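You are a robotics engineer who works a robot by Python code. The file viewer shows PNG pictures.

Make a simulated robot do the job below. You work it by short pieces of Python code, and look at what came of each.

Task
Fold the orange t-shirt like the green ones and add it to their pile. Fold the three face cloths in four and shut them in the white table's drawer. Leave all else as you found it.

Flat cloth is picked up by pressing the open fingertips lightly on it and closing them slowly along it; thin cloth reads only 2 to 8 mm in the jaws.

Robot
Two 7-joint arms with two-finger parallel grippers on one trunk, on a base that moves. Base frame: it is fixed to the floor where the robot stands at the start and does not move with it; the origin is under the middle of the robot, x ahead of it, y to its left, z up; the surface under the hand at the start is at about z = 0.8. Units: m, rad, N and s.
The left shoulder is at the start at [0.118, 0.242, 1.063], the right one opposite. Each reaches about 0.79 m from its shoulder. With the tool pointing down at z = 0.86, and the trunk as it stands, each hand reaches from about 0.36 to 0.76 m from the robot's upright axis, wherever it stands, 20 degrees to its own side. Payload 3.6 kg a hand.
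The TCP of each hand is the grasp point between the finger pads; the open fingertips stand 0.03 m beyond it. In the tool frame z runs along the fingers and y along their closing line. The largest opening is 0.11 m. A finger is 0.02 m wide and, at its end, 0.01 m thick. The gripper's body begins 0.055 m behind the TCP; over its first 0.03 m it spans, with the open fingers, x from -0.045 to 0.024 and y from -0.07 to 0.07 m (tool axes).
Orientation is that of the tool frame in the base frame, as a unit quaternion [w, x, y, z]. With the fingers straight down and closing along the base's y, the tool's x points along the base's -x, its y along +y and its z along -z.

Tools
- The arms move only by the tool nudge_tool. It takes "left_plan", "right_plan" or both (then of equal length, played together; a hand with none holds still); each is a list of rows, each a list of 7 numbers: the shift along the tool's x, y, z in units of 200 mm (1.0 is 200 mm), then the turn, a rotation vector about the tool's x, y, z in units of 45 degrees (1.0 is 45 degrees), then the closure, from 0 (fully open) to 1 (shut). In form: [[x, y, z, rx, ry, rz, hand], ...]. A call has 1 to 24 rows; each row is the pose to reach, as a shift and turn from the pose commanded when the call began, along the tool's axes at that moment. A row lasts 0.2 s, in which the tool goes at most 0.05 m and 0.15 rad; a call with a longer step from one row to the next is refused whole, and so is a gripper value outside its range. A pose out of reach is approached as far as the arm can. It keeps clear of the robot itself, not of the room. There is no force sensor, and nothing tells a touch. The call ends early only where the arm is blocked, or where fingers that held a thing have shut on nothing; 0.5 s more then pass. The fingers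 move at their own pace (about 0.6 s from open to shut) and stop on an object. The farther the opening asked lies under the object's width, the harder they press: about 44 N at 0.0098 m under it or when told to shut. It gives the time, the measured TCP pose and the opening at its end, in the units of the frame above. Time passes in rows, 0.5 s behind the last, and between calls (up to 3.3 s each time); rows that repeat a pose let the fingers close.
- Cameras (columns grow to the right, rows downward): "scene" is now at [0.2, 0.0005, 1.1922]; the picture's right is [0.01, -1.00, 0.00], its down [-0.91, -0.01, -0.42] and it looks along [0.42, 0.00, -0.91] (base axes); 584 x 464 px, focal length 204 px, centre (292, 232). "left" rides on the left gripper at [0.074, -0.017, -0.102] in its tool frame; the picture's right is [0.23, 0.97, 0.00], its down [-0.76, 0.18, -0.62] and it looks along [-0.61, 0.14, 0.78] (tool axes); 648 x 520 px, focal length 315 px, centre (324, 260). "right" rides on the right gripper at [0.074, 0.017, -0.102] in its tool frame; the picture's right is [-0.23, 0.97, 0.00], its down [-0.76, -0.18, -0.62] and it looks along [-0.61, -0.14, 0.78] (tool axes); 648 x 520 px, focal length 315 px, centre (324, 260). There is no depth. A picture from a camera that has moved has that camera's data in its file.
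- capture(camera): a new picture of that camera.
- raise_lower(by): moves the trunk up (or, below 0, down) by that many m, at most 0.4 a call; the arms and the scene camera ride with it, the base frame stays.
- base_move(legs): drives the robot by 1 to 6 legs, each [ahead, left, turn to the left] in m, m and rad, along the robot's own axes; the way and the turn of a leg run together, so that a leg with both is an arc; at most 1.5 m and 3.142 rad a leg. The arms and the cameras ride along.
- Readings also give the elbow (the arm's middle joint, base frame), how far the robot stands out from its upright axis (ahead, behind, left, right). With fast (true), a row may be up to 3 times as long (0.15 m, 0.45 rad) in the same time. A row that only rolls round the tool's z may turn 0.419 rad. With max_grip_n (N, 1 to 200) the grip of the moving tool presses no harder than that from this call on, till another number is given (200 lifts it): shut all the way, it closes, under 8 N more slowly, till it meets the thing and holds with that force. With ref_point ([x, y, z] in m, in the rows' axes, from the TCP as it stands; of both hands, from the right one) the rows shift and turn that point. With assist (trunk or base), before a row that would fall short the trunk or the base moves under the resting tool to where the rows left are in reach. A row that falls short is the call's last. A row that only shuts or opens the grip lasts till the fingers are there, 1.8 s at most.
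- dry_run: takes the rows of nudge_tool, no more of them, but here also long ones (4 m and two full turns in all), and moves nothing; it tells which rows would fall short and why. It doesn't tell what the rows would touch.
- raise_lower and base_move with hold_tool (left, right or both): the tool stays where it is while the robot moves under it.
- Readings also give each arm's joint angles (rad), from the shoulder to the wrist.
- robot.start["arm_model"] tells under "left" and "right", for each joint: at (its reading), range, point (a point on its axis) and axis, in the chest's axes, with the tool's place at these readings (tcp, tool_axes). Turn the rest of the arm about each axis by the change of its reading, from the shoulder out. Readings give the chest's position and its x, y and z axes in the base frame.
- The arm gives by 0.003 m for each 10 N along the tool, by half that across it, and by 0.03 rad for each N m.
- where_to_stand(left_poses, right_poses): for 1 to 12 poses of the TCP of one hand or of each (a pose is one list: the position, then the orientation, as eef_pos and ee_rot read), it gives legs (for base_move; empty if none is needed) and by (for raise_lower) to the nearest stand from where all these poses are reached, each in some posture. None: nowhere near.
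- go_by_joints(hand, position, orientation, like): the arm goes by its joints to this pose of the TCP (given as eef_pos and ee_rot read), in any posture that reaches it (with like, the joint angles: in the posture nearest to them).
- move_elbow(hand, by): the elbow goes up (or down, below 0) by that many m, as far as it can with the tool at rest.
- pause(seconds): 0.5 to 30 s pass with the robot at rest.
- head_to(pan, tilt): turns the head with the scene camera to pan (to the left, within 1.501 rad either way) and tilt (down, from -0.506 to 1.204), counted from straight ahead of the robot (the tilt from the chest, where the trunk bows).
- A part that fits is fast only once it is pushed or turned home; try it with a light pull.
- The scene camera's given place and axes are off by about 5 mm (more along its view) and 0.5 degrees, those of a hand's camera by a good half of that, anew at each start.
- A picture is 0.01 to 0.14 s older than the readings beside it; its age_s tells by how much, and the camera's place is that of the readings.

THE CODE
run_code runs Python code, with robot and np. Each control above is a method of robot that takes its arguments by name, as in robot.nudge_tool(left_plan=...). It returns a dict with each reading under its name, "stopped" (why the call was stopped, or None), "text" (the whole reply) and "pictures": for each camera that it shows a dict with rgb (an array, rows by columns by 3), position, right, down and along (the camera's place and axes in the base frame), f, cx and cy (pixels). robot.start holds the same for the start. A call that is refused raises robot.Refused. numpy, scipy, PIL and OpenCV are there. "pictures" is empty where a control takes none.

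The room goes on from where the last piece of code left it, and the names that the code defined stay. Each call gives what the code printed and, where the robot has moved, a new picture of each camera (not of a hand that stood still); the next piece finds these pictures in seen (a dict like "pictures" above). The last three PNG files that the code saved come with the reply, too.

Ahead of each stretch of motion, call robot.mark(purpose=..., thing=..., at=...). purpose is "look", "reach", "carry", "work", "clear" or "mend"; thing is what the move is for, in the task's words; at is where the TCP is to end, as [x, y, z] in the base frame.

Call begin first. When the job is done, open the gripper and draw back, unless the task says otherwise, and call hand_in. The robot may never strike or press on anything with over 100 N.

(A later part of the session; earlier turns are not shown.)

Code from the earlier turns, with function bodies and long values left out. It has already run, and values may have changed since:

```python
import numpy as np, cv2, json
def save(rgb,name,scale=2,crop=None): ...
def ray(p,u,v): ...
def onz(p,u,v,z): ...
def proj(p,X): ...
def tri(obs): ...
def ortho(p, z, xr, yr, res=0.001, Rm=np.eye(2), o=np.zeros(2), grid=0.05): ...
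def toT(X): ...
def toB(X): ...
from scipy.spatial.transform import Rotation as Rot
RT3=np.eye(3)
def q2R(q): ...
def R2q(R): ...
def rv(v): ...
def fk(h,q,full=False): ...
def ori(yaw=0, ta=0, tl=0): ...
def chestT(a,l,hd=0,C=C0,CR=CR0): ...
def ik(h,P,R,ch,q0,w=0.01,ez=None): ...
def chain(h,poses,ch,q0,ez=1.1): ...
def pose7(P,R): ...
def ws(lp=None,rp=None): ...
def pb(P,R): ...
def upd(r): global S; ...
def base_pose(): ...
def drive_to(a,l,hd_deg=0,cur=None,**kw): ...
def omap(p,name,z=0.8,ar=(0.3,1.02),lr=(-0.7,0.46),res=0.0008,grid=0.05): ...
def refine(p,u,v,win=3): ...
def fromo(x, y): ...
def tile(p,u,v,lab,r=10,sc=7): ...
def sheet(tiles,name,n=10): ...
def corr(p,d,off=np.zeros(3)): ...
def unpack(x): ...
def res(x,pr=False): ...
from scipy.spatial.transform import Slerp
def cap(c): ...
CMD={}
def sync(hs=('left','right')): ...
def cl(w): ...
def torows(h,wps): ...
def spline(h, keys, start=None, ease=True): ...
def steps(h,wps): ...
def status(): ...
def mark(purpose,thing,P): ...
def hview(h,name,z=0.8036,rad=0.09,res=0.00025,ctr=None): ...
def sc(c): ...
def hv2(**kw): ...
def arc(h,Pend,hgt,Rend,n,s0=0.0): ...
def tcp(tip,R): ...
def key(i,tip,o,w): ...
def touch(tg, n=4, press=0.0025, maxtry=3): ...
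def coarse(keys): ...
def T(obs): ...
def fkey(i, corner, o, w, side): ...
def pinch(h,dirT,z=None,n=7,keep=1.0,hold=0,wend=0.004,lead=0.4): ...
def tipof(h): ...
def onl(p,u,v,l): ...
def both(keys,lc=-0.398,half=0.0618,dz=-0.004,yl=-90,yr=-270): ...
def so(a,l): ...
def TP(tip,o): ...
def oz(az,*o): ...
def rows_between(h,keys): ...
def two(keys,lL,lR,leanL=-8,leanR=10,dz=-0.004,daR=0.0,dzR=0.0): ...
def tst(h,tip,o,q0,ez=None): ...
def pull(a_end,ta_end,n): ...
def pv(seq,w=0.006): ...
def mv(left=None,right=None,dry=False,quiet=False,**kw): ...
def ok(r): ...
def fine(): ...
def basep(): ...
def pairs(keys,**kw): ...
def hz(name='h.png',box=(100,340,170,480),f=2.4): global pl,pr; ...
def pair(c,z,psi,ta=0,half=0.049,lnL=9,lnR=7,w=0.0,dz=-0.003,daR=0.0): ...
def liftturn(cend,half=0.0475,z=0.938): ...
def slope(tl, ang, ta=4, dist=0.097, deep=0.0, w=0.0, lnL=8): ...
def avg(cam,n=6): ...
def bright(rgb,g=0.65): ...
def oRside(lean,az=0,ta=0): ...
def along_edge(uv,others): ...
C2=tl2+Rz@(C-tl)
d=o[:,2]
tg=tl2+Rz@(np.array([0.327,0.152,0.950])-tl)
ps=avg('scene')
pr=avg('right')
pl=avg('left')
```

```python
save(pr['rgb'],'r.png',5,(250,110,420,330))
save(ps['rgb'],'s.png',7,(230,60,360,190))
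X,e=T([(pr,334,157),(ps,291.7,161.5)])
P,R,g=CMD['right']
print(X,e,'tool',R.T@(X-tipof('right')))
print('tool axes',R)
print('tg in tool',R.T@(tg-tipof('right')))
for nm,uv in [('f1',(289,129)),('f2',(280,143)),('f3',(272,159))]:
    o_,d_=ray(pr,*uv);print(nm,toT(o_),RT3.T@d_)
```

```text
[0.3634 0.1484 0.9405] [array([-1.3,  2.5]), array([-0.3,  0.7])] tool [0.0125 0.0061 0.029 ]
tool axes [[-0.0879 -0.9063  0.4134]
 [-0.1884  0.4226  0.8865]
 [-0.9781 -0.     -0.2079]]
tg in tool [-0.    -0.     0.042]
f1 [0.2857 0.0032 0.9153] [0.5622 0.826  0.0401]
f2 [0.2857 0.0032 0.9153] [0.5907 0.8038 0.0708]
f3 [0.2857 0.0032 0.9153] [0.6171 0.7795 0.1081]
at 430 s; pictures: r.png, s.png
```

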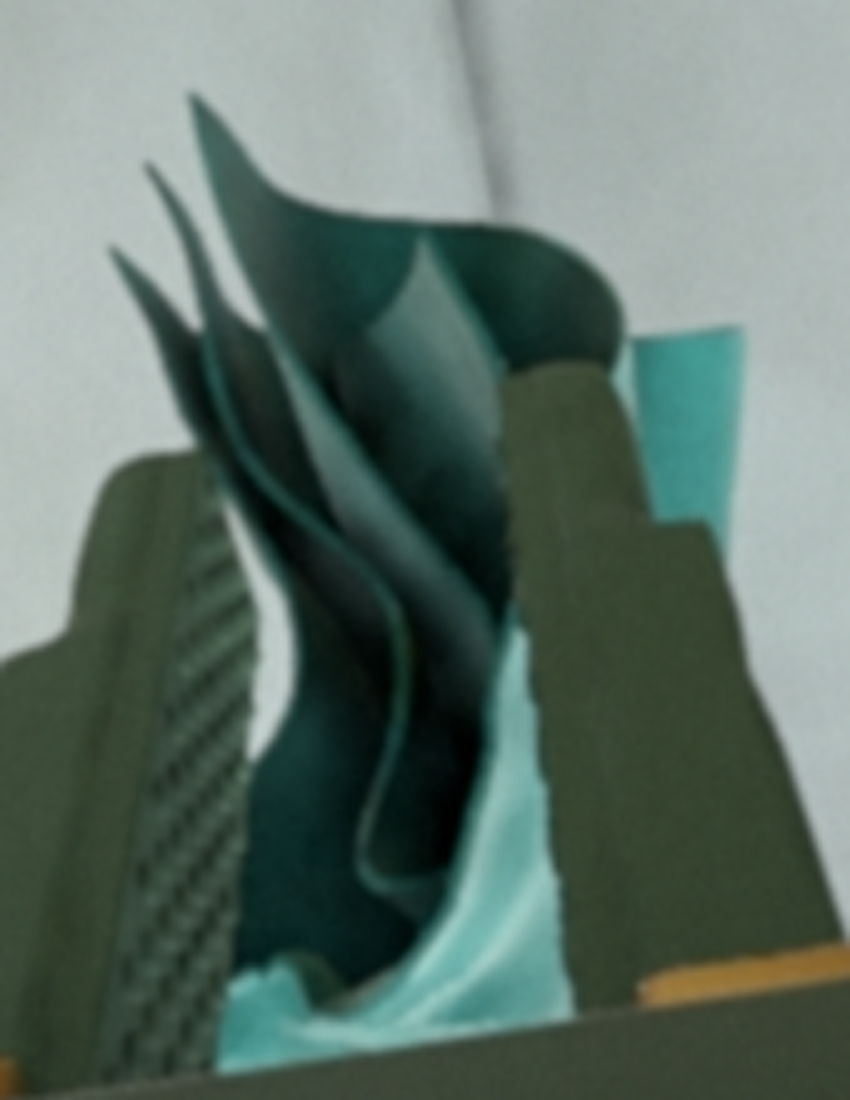

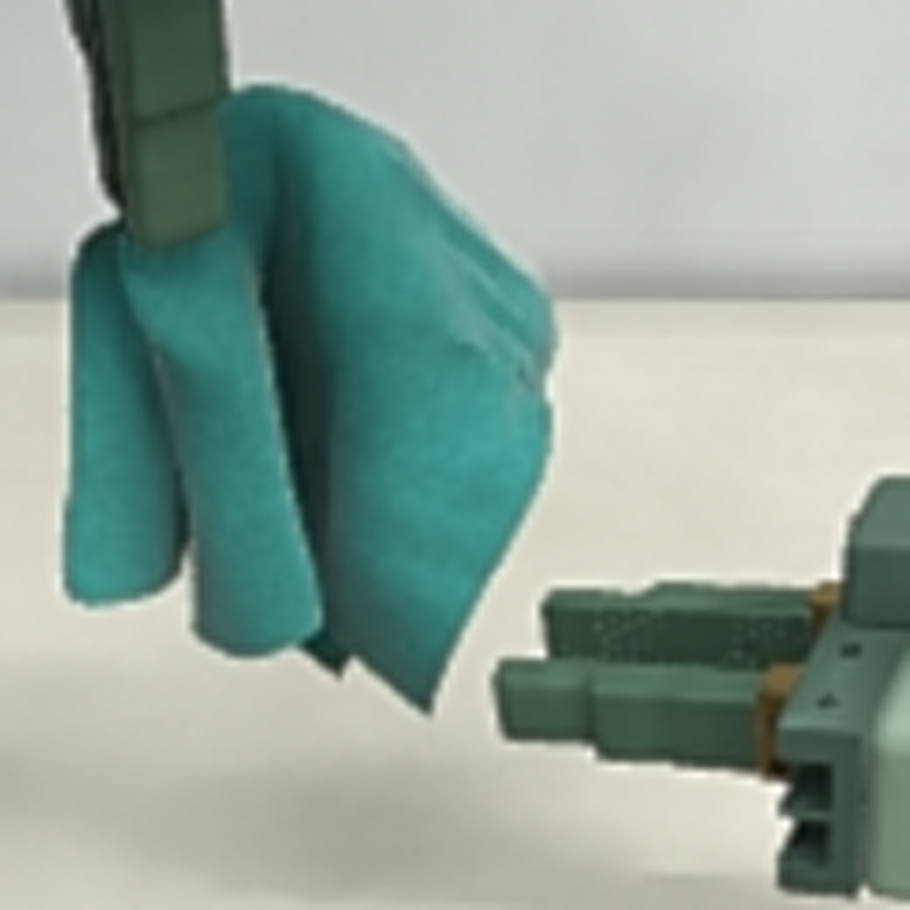

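```python
def edge(pA,ptsA,pB,polyB):
    out=[]
    polyB=np.array(polyB,float)
    dense=np.vstack([np.linspace(polyB[i],polyB[i+1],60) for i in range(len(polyB)-1)])
    for u,v in ptsA:
        o_,d_=ray(pA,u,v);ts=np.linspace(0.08,0.4,1500);Xs=o_+ts[:,None]*d_
        uv=proj(pB,Xs);D=np.linalg.norm(uv[:,None]-dense[None],axis=2);i,j=np.unravel_index(D.argmin(),D.shape)
        out.append((toT(Xs[i]),D[i,j]))
    return out
cr=lambda x,y:(250+x/5,110+y/5); cs=lambda x,y:(230+x/7,60+y/7)
E1=edge(pr,[cr(422,234),cr(455,290),cr(480,335),cr(500,370)],ps,[cs(430,716),cs(455,635),cs(500,555),cs(545,460),cs(552,420)])
E2=edge(pr,[cr(410,280),cr(370,325),cr(335,360)],ps,[cs(430,716),cs(385,680),cs(352,655),cs(325,620)])
for E in(E1,E2):
    for X_,e in E: print(np.round(X_,4),round(e,2),np.round(R.T@(X_-tipof('right')),4))
    print()
```

```text
[0.3624 0.1489 0.9394] 0.67 [0.0135 0.0072 0.0293]
[0.3595 0.1479 0.9451] 0.09 [0.0084 0.0094 0.026 ]
[0.3573 0.147  0.9497] 0.06 [0.0043 0.0111 0.0234]
[0.3556 0.1465 0.9533] 0.09 [0.001  0.0124 0.0214]

[0.3711 0.1605 0.946 ] 0.02 [0.0041 0.0042 0.0418]
[0.3876 0.1781 0.9543] 0.04 [-0.0087 -0.0033  0.0625]
[0.3926 0.1761 0.9577] 2.77 [-0.0121 -0.0087  0.0621]
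at 430 s; pictures: none, as the robot has not moved
```

```python
t0=tipof('right');R=CMD['right'][1]
tg2=t0+R@np.array([0.003,0.008,0.045])
mark('reach','teal face cloth corner',tg2-0.03*R[:,2])
Rr=spline('right',[key(2,t0+R@np.array([0.002,0.007,0.013]),R,0.026),key(5,tg2,R,0.026)])
r=mv(right=Rr,dry=True);print(r['text'][:300])
if ok(r):
    mv(right=Rr);status()
    ps=avg('scene');pr=avg('right')
    save(pr['rgb'],'r.png',5,(250,110,420,330))
    save(ps['rgb'],'s.png',7,(230,60,360,190))
```

```text
right 5 max step [0.013 0.   ]
every row is in reach
every row is in reach
left P [0.3622 0.2033 1.0946] dev mm [-0.5  0.1  0.6] rot dev [ 0. -0.  0.] w 0.0026 q [2.347, 0.229, -1.581, 1.365, 2.513, -2.136, 0.827] elb [0.18 0.44 1.21]
right P [0.357  0.1382 0.9532] dev mm [ 0.3 -0.4  0.5] rot dev [ 0.1 -0.1  0.3] w 0.0251 q [1.269, 0.723, -1.084, 1.983, -2.004, 0.511, 2.948] elb [ 0.13 -0.27  0.94]
t 431.1 stopped None chest [-0.1073  0.1566  1.0681]
left P [0.3622 0.2033 1.0946] dev mm [-0.5  0.1  0.6] rot dev [ 0. -0.  0.] w 0.0026 q [2.347, 0.229, -1.581, 1.365, 2.513, -2.136, 0.827] elb [0.18 0.44 1.21]
right P [0.357  0.1382 0.9532] dev mm [ 0.3 -0.4  0.5] rot dev [ 0.1 -0.1  0.3] w 0.0251 q [1.269, 0.723, -1.084, 1.983, -2.004, 0.511, 2.948] elb [ 0.13 -0.27  0.94]
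t 431.1 stopped None chest [-0.1073  0.1566  1.0681]
at 431 s; pictures: scene, right, r.png, s.png
```

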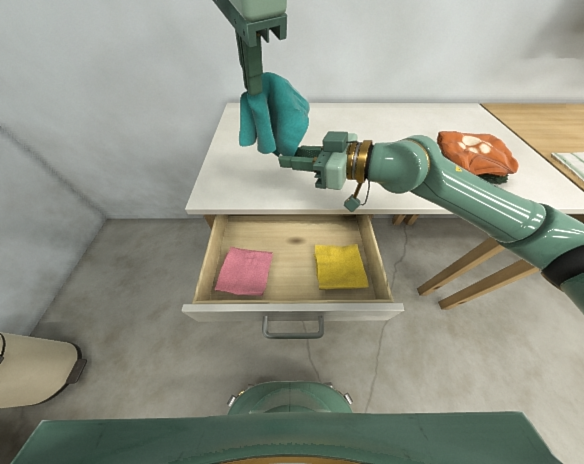

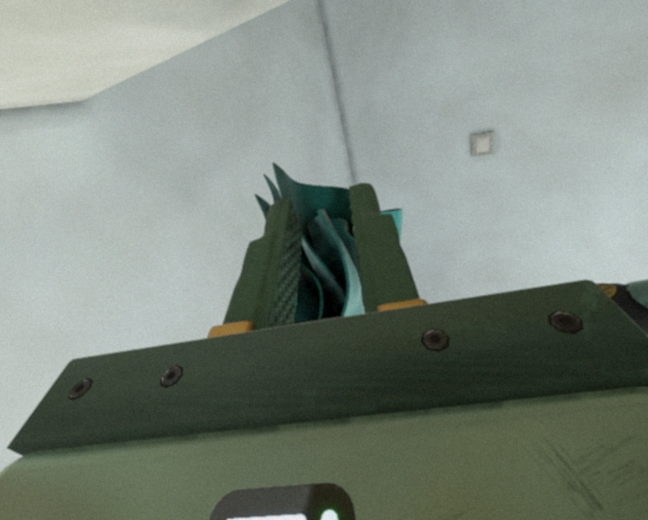

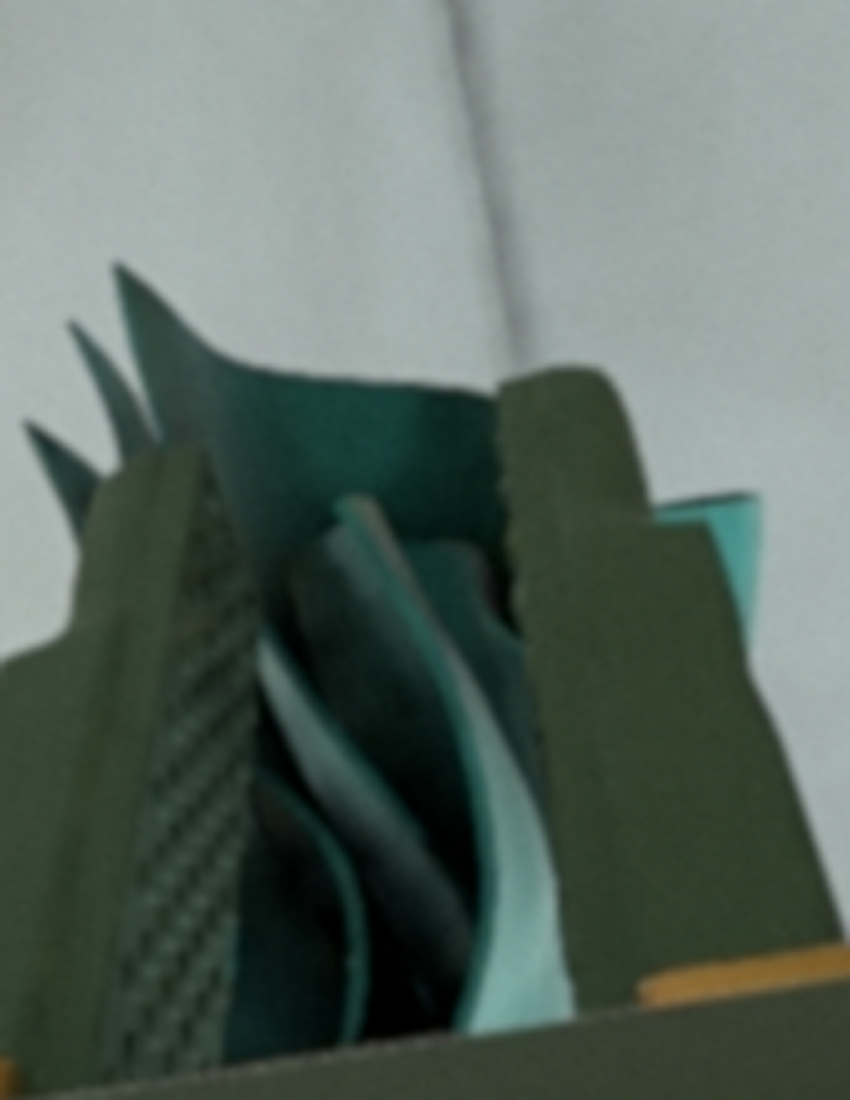

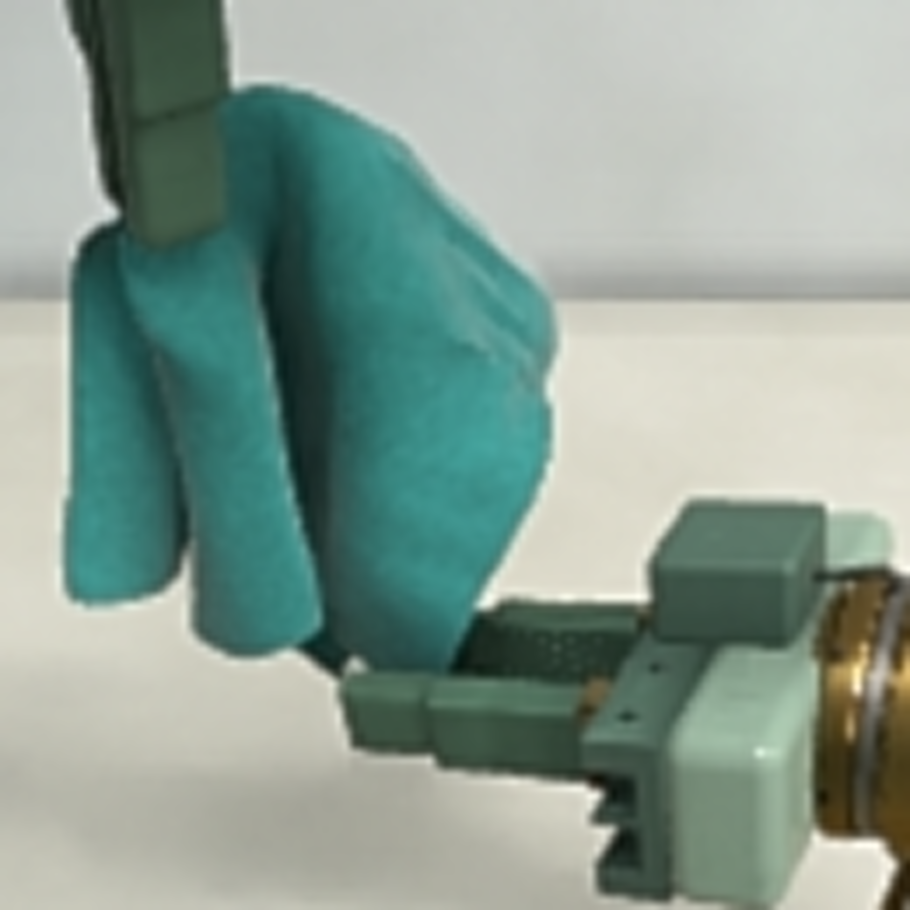

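```python
P,R,g=CMD['right']
mv(right=[(P,R,cl(0.016)),(P,R,cl(0.006)),(P,R,1.0)]);status()
ps=avg('scene');pr=avg('right')
save(pr['rgb'],'r.png',4,(250,110,420,330))
save(ps['rgb'],'s.png',6,(230,60,360,190))
```

```text
left P [0.3622 0.2034 1.0945] dev mm [-0.4  0.3  0.5] rot dev [ 0.  -0.   0.1] w 0.0026 q [2.347, 0.229, -1.581, 1.365, 2.513, -2.136, 0.827] elb [0.18 0.44 1.21]
right P [0.3557 0.1381 0.9535] dev mm [-1.  -0.5  0.8] rot dev [0.1 0.  0.2] w 0.002 q [1.267, 0.724, -1.082, 1.988, -2.009, 0.511, 2.955] elb [ 0.13 -0.27  0.94]
t 432.1 stopped None chest [-0.1073  0.1566  1.0681]
left P [0.3622 0.2034 1.0945] dev mm [-0.4  0.3  0.5] rot dev [ 0.  -0.   0.1] w 0.0026 q [2.347, 0.229, -1.581, 1.365, 2.513, -2.136, 0.827] elb [0.18 0.44 1.21]
right P [0.3557 0.1381 0.9535] dev mm [-1.  -0.5  0.8] rot dev [0.1 0.  0.2] w 0.002 q [1.267, 0.724, -1.082, 1.988, -2.009, 0.511, 2.955] elb [ 0.13 -0.27  0.94]
t 432.1 stopped None chest [-0.1073  0.1566  1.0681]
at 432 s; pictures: scene, right, r.png, s.png
```

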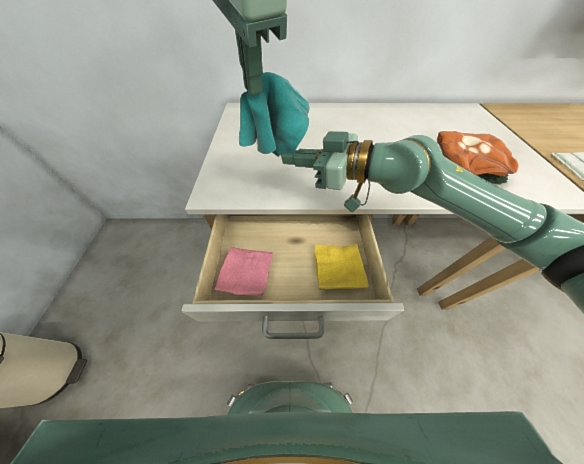

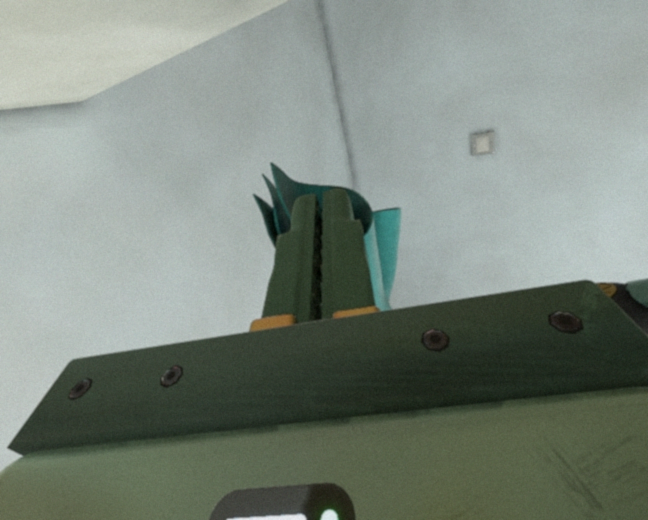

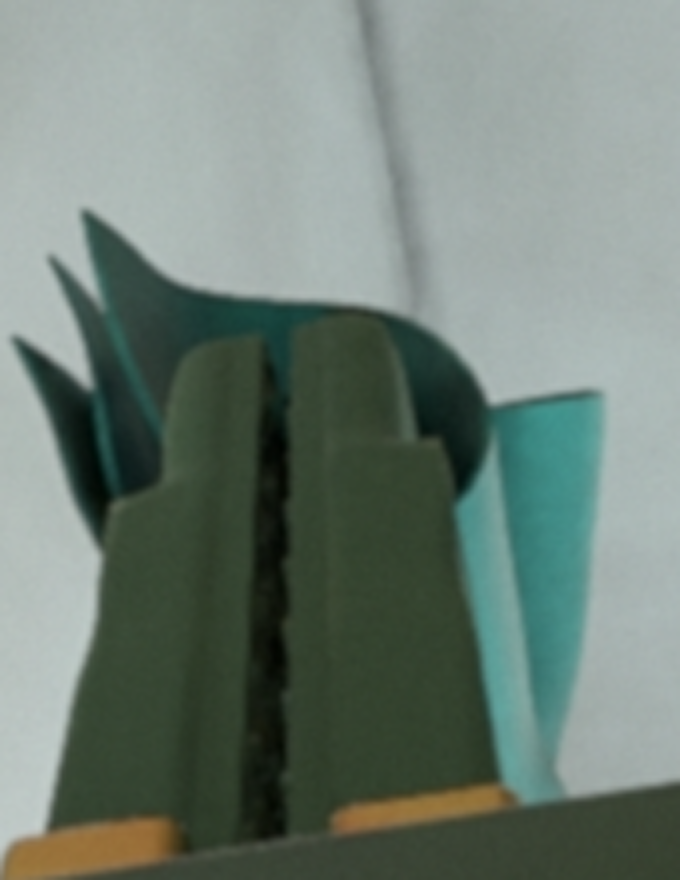

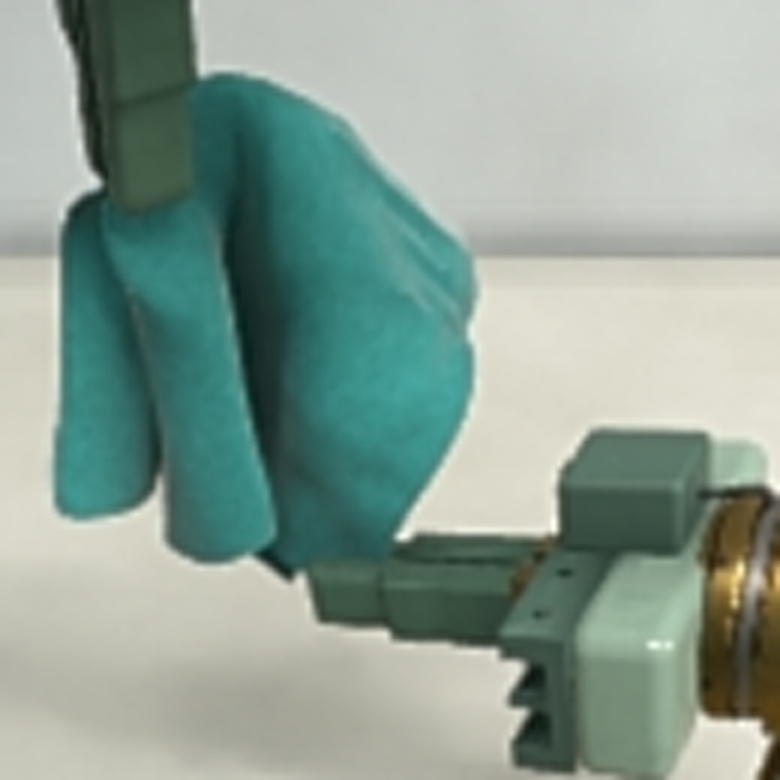

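```python
print(tipof('left'),tipof('right'))
Rr=spline('right',[key(5,(0.385,0.125,1.01),oRside(72,-18),0),key(10,(0.405,0.105,1.10),ori(-270,15,52),0),key(15,(0.42,0.11,1.17),ori(-270,28,30),0),key(22,(0.43,0.12,1.185),ori(-270,40,0),0)])
Lr=spline('left',[key(5,(0.375,0.215,1.06),oz(22,-90,14,-8),0),key(10,(0.385,0.215,1.065),oz(10,-90,18,-18),0),key(13,(0.39,0.195,1.08),oz(5,-90,22,-26),0),key(16,(0.386,0.205,1.088),oz(5,-90,24,-26),0.035),key(22,(0.335,0.285,1.085),ori(-60,42,-16),0.03)])
for i in range(22):
    tl=Lr[i][0]+0.03*Lr[i][1][:,2];tr=Rr[i][0]+0.03*Rr[i][1][:,2]
    print(i+1,round(np.linalg.norm(tl-tr),3),round((1-Lr[i][2])*0.11,3),end=' | ')
r=mv(left=Lr,right=Rr,dry=True);print(r['text'][:600])
```

```text
[0.37  0.205 1.065] [0.3691 0.1652 0.9464]
1 0.12 0.0 | 2 0.114 0.0 | 3 0.108 0.0 | 4 0.105 0.0 | 5 0.103 0.0 | 6 0.102 0.0 | 7 0.104 0.0 | 8 0.107 0.0 | 9 0.112 0.0 | 10 0.117 0.0 | 11 0.117 0.0 | 12 0.115 0.0 | 13 0.116 0.0 | 14 0.122 0.012 | 15 0.127 0.023 | 16 0.131 0.035 | 17 0.14 0.034 | 18 0.154 0.033 | 19 0.171 0.032 | 20 0.189 0.032 | 21 0.205 0.031 | 22 0.215 0.03 | left 22 max step [0.021 0.076]
right 22 max step [0.022 0.087]
every row is in reach
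every row is in reach
at 432 s; pictures: scene
```

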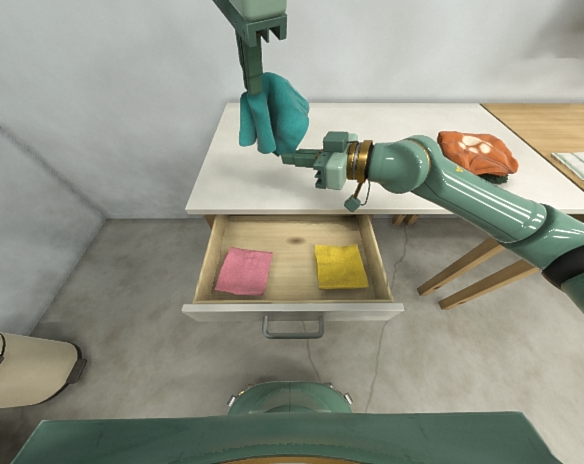

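```python
mark('carry','teal face cloth',Rr[-1][0])
mv(left=Lr,right=Rr);status()
ps=avg('scene');pl=avg('left');pr=avg('right')
save(ps['rgb'],'s.png',3,(150,0,450,300))
```

```text
left P [0.3145 0.2934 1.1065] dev mm [-0.7  0.8  0.3] rot dev [-0.  -0.1  0.1] w 0.0314 q [2.115, 0.808, -1.215, 2.162, 1.934, -1.815, 0.899] elb [0.14 0.61 1.14]
right P [0.4096 0.1206 1.2086] dev mm [-1.1  0.6  0.6] rot dev [ 0.2 -0.1  0.1] w 0.0017 q [2.555, 0.199, -1.644, 1.271, -2.112, 1.815, 2.073] elb [ 0.15 -0.12  1.26]
t 437.4 stopped None chest [-0.1074  0.1569  1.0682]
left P [0.3145 0.2934 1.1065] dev mm [-0.7  0.8  0.3] rot dev [-0.  -0.1  0.1] w 0.0314 q [2.115, 0.808, -1.215, 2.162, 1.934, -1.815, 0.899] elb [0.14 0.61 1.14]
right P [0.4096 0.1206 1.2086] dev mm [-1.1  0.6  0.6] rot dev [ 0.2 -0.1  0.1] w 0.0017 q [2.555, 0.199, -1.644, 1.271, -2.112, 1.815, 2.073] elb [ 0.15 -0.12  1.26]
t 437.4 stopped None chest [-0.1074  0.1569  1.0682]
at 438 s; pictures: scene, right, left, s.png
```

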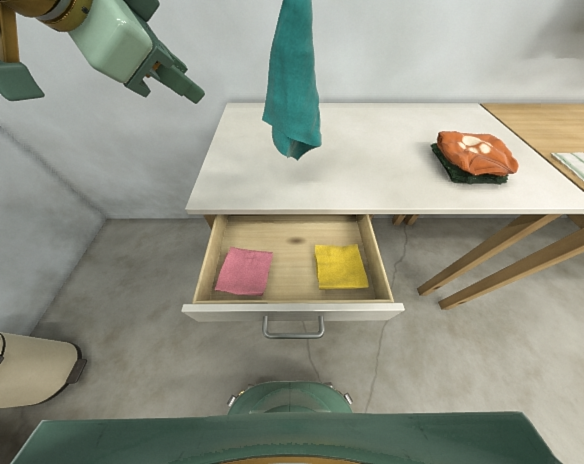

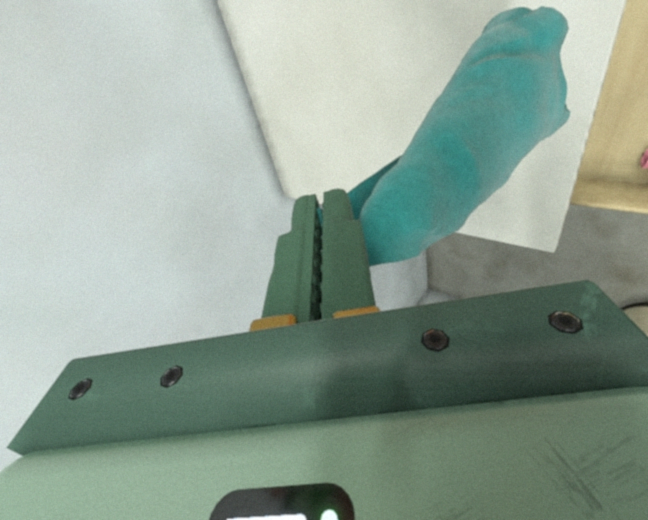

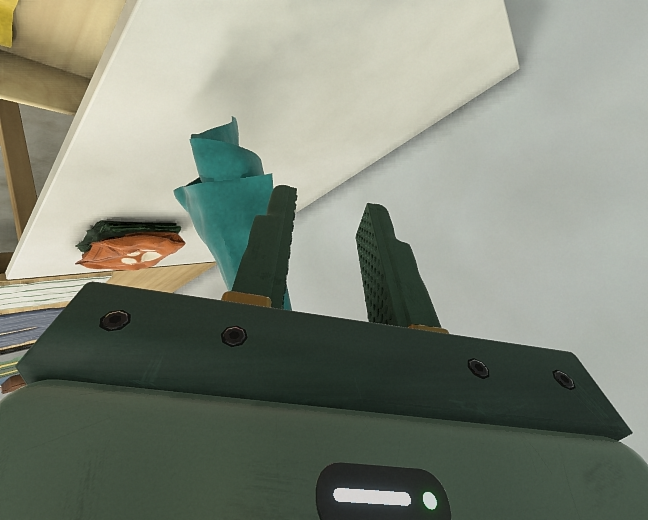

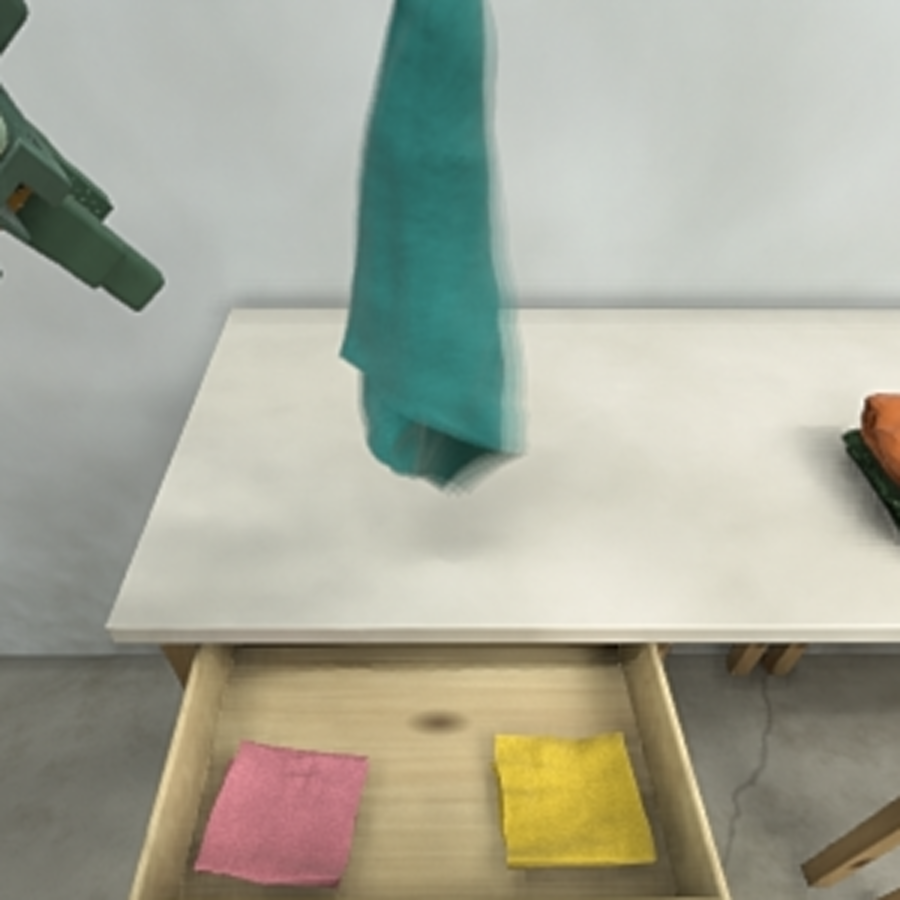

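```python
ps=avg('scene');pl=avg('left');pr=avg('right')
save(ps['rgb'],'s.png',6,(230,20,370,180))
save(pl['rgb'],'l.png',5,(150,90,330,290))
save(pr['rgb'],'r.png',3,(300,0,620,300))
```

```text
at 443 s; pictures: s.png, l.png, r.png
```

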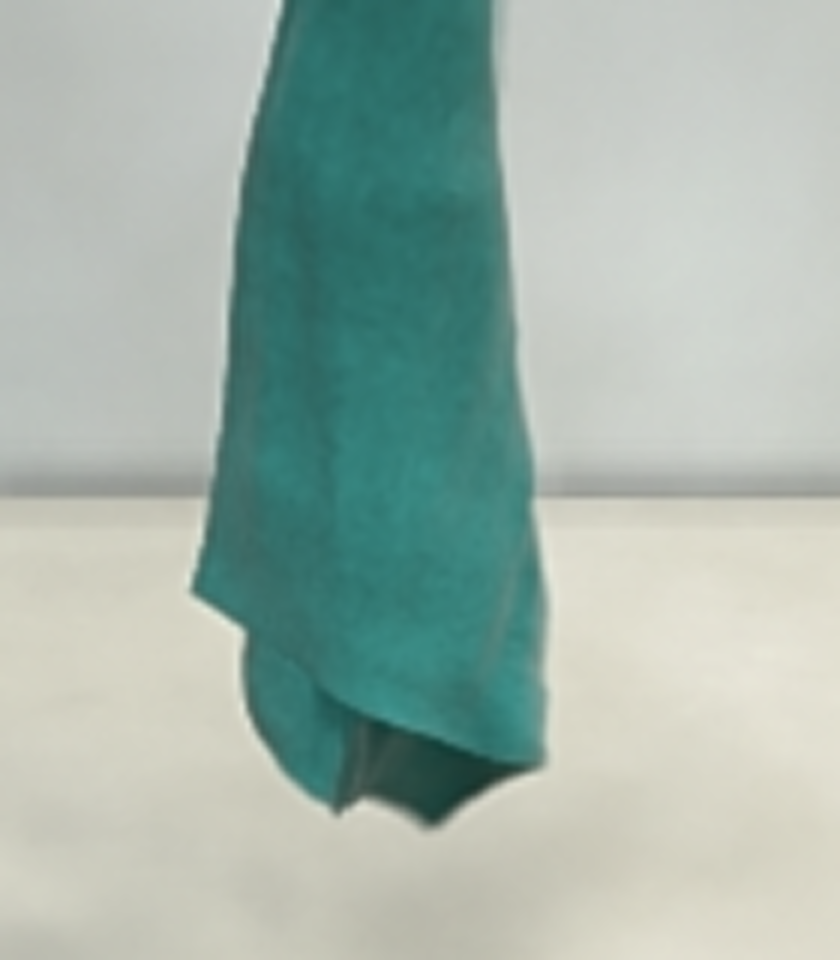

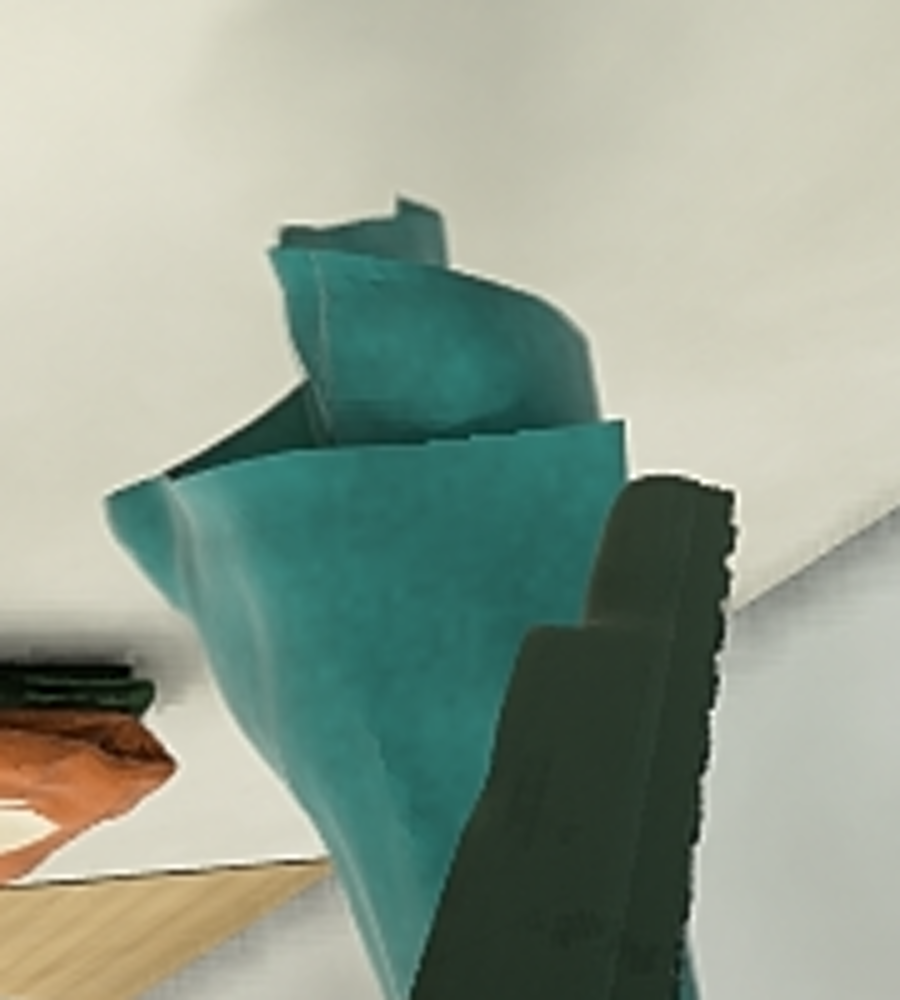

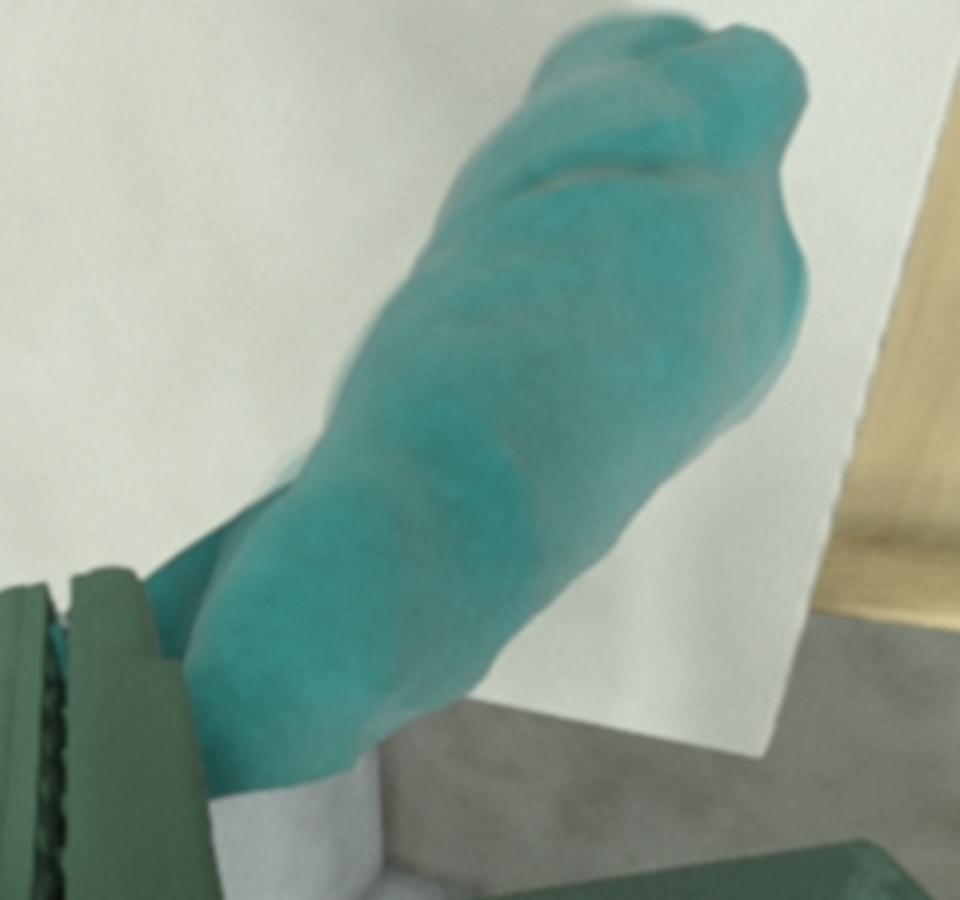

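```python
ps=avg('scene');pl=avg('left')
save(ps['rgb'],'s.png',6,(230,20,370,180))
save(pl['rgb'],'l.png',5,(150,90,330,290))
cs=lambda x,y:(230+x/6,20+y/6); cL=lambda x,y:(150+x/5,90+y/5)
C,e=T([(ps,*cs(192,592)),(pl,*cL(624,421))]);print(C,e,np.linalg.norm(C-tipof('right')))
E=edge(pl,[cL(550,429),cL(450,438),cL(350,446),cL(250,458),cL(175,478)],ps,[cs(192,592),cs(245,628),cs(325,692),cs(420,732),cs(480,757),cs(545,765)])
for X_,e in E: print(np.round(X_,4),round(e,2))
print(T([(ps,*cs(338,815)),(pl,*cL(272,248))]),T([(ps,*cs(432,830)),(pl,*cL(398,196))]))
```

```text
[0.4048 0.204  1.0071] [array([ 0. , -0.2]), array([-0.2, -0.4])] 0.1983357901618261
[0.3962 0.1955 1.0055] 0.04
[0.3865 0.1823 1.0012] 0.06
[0.3754 0.1707 0.9979] 0.03
[0.3655 0.1575 0.9942] 0.03
[0.3603 0.1434 0.9909] 0.03
(array([0.3806, 0.1582, 0.9473]), [array([ 0.4, -1.6]), array([-2.1, -3.5])]) (array([0.4504, 0.1209, 0.8917]), [array([ 0.3, -1. ]), array([-1.1, -2. ])])
at 443 s; pictures: s.png, l.png
```

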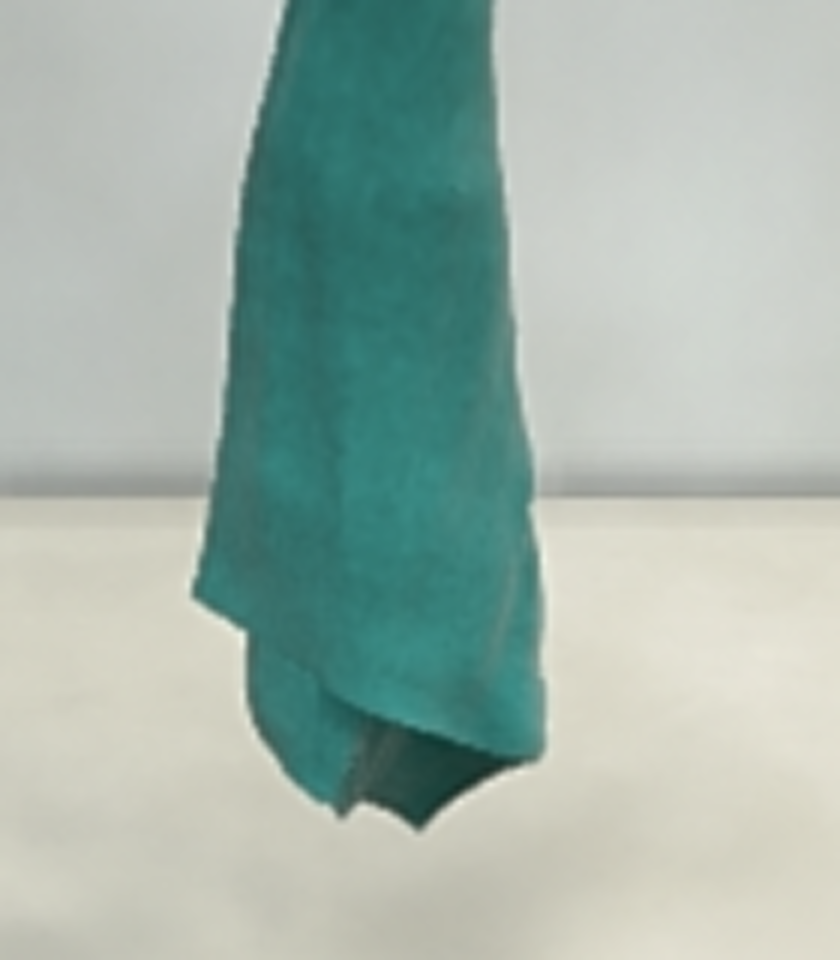

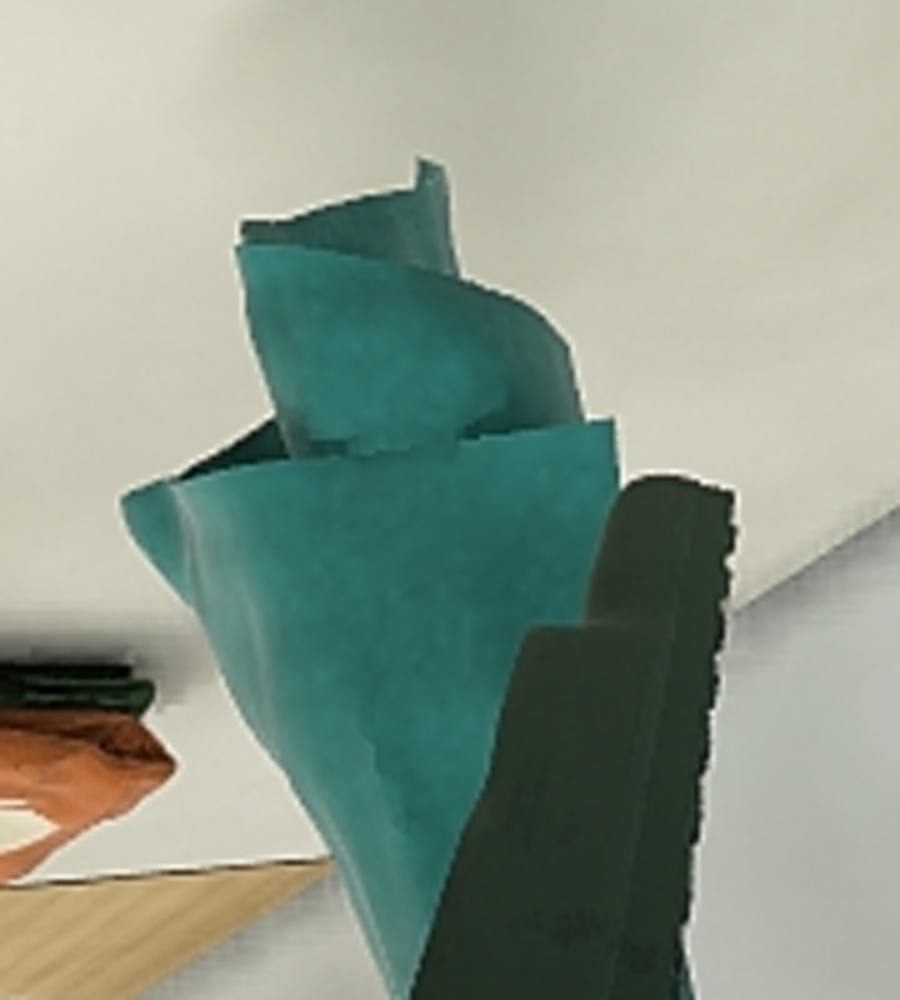

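```python
def oLside(lean,az): return rv([0,0,np.radians(az)])@ori(-90,0,-lean)
tR=np.array([0.43,0.135,1.185]);tw=65
Cx=tR+rv([0,0,np.radians(tw)])@(C-tipof('right'));print(Cx)
oL=oLside(76,25);dL=oL[:,2];print(oL)
pre=Cx-0.055*dL+[0,0,0.006]
Rr=spline('right',[key(14,tR,oz(tw,-270,40,0),0),key(16,tR,oz(tw,-270,40,0),0)])
Rm=Slerp([0,1],Rot.from_matrix([CMD['left'][1],oL]))(0.6).as_matrix()
Lr=spline('left',[key(8,(0.315,0.27,1.045),Rm,0.028),key(16,pre,oL,0.028)])
r=mv(left=Lr,right=Rr,dry=True);print(r['text'][:600])
L2=Lr[-1:]+spline('left',[key(4,Cx+0.016*dL+[0,0,0.008],oL,0.028)],start=Lr[-1])
r=mv(left=Lr+L2,dry=True);print(r['text'][:600])
```

```text
[0.3432 0.1476 1.0071]
[[-0.1022  0.9063  0.4101]
 [ 0.2193  0.4226 -0.8794]
 [-0.9703 -0.     -0.2419]]
left 16 max step [0.013 0.066]
right 16 max step [0.001 0.081]
every row is in reach
every row is in reach
left 21 max step [0.022 0.066]
every row is in reach
every row is in reach
at 443 s; pictures: scene
```

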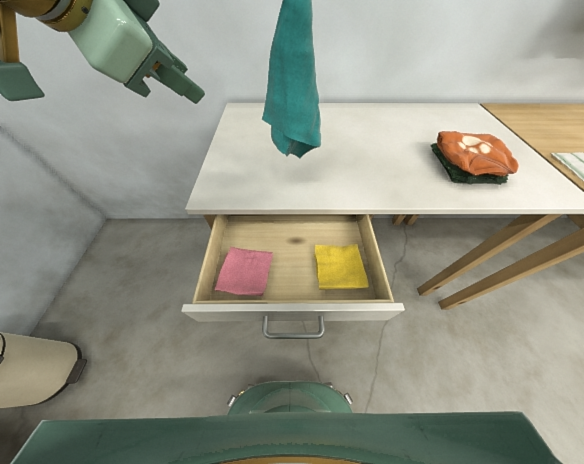

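```python
mark('reach','teal face cloth second corner',Cx-0.014*dL)
mv(left=Lr,right=Rr);status()
```

```text
left P [0.3076 0.2227 1.0342] dev mm [-0.7  0.3  0.5] rot dev [ 0.1 -0.1 -0.1] w 0.0284 q [1.356, 0.911, -0.925, 2.224, 1.557, -0.717, 0.283] elb [0.1  0.63 0.98]
right P [0.4213 0.1181 1.2088] dev mm [-0.5  0.5  0.8] rot dev [-0.  -0.1  0.1] w 0.0017 q [2.325, 0.318, -1.381, 1.031, -1.635, 1.693, 0.782] elb [ 0.18 -0.16  1.21]
t 446.8 stopped None chest [-0.1073  0.1566  1.0682]
left P [0.3076 0.2227 1.0342] dev mm [-0.7  0.3  0.5] rot dev [ 0.1 -0.1 -0.1] w 0.0284 q [1.356, 0.911, -0.925, 2.224, 1.557, -0.717, 0.283] elb [0.1  0.63 0.98]
right P [0.4213 0.1181 1.2088] dev mm [-0.5  0.5  0.8] rot dev [-0.  -0.1  0.1] w 0.0017 q [2.325, 0.318, -1.381, 1.031, -1.635, 1.693, 0.782] elb [ 0.18 -0.16  1.21]
t 446.8 stopped None chest [-0.1073  0.1566  1.0682]
at 447 s; pictures: scene, right, left
```

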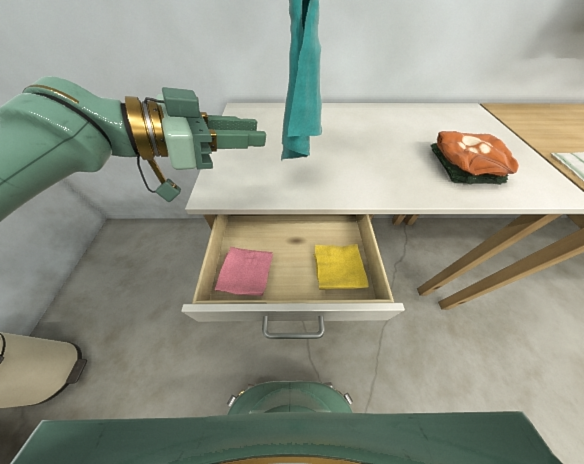

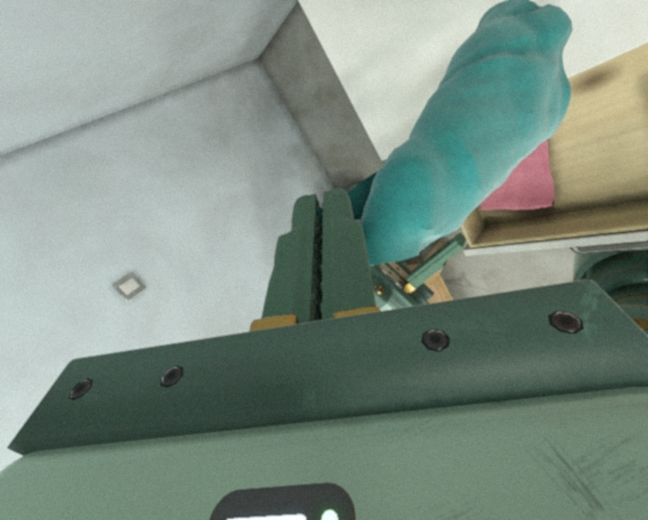

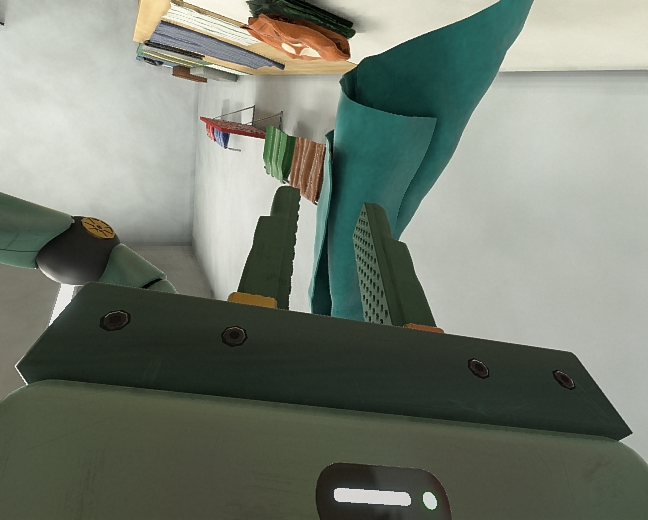

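```python
for k in range(3): ps=avg('scene')
pl=avg('left');ps=avg('scene')
save(ps['rgb'],'s.png',6,(220,20,370,180))
save(pl['rgb'],'l.png',4,(200,30,440,330))
```

```text
at 447 s; pictures: s.png, l.png
```

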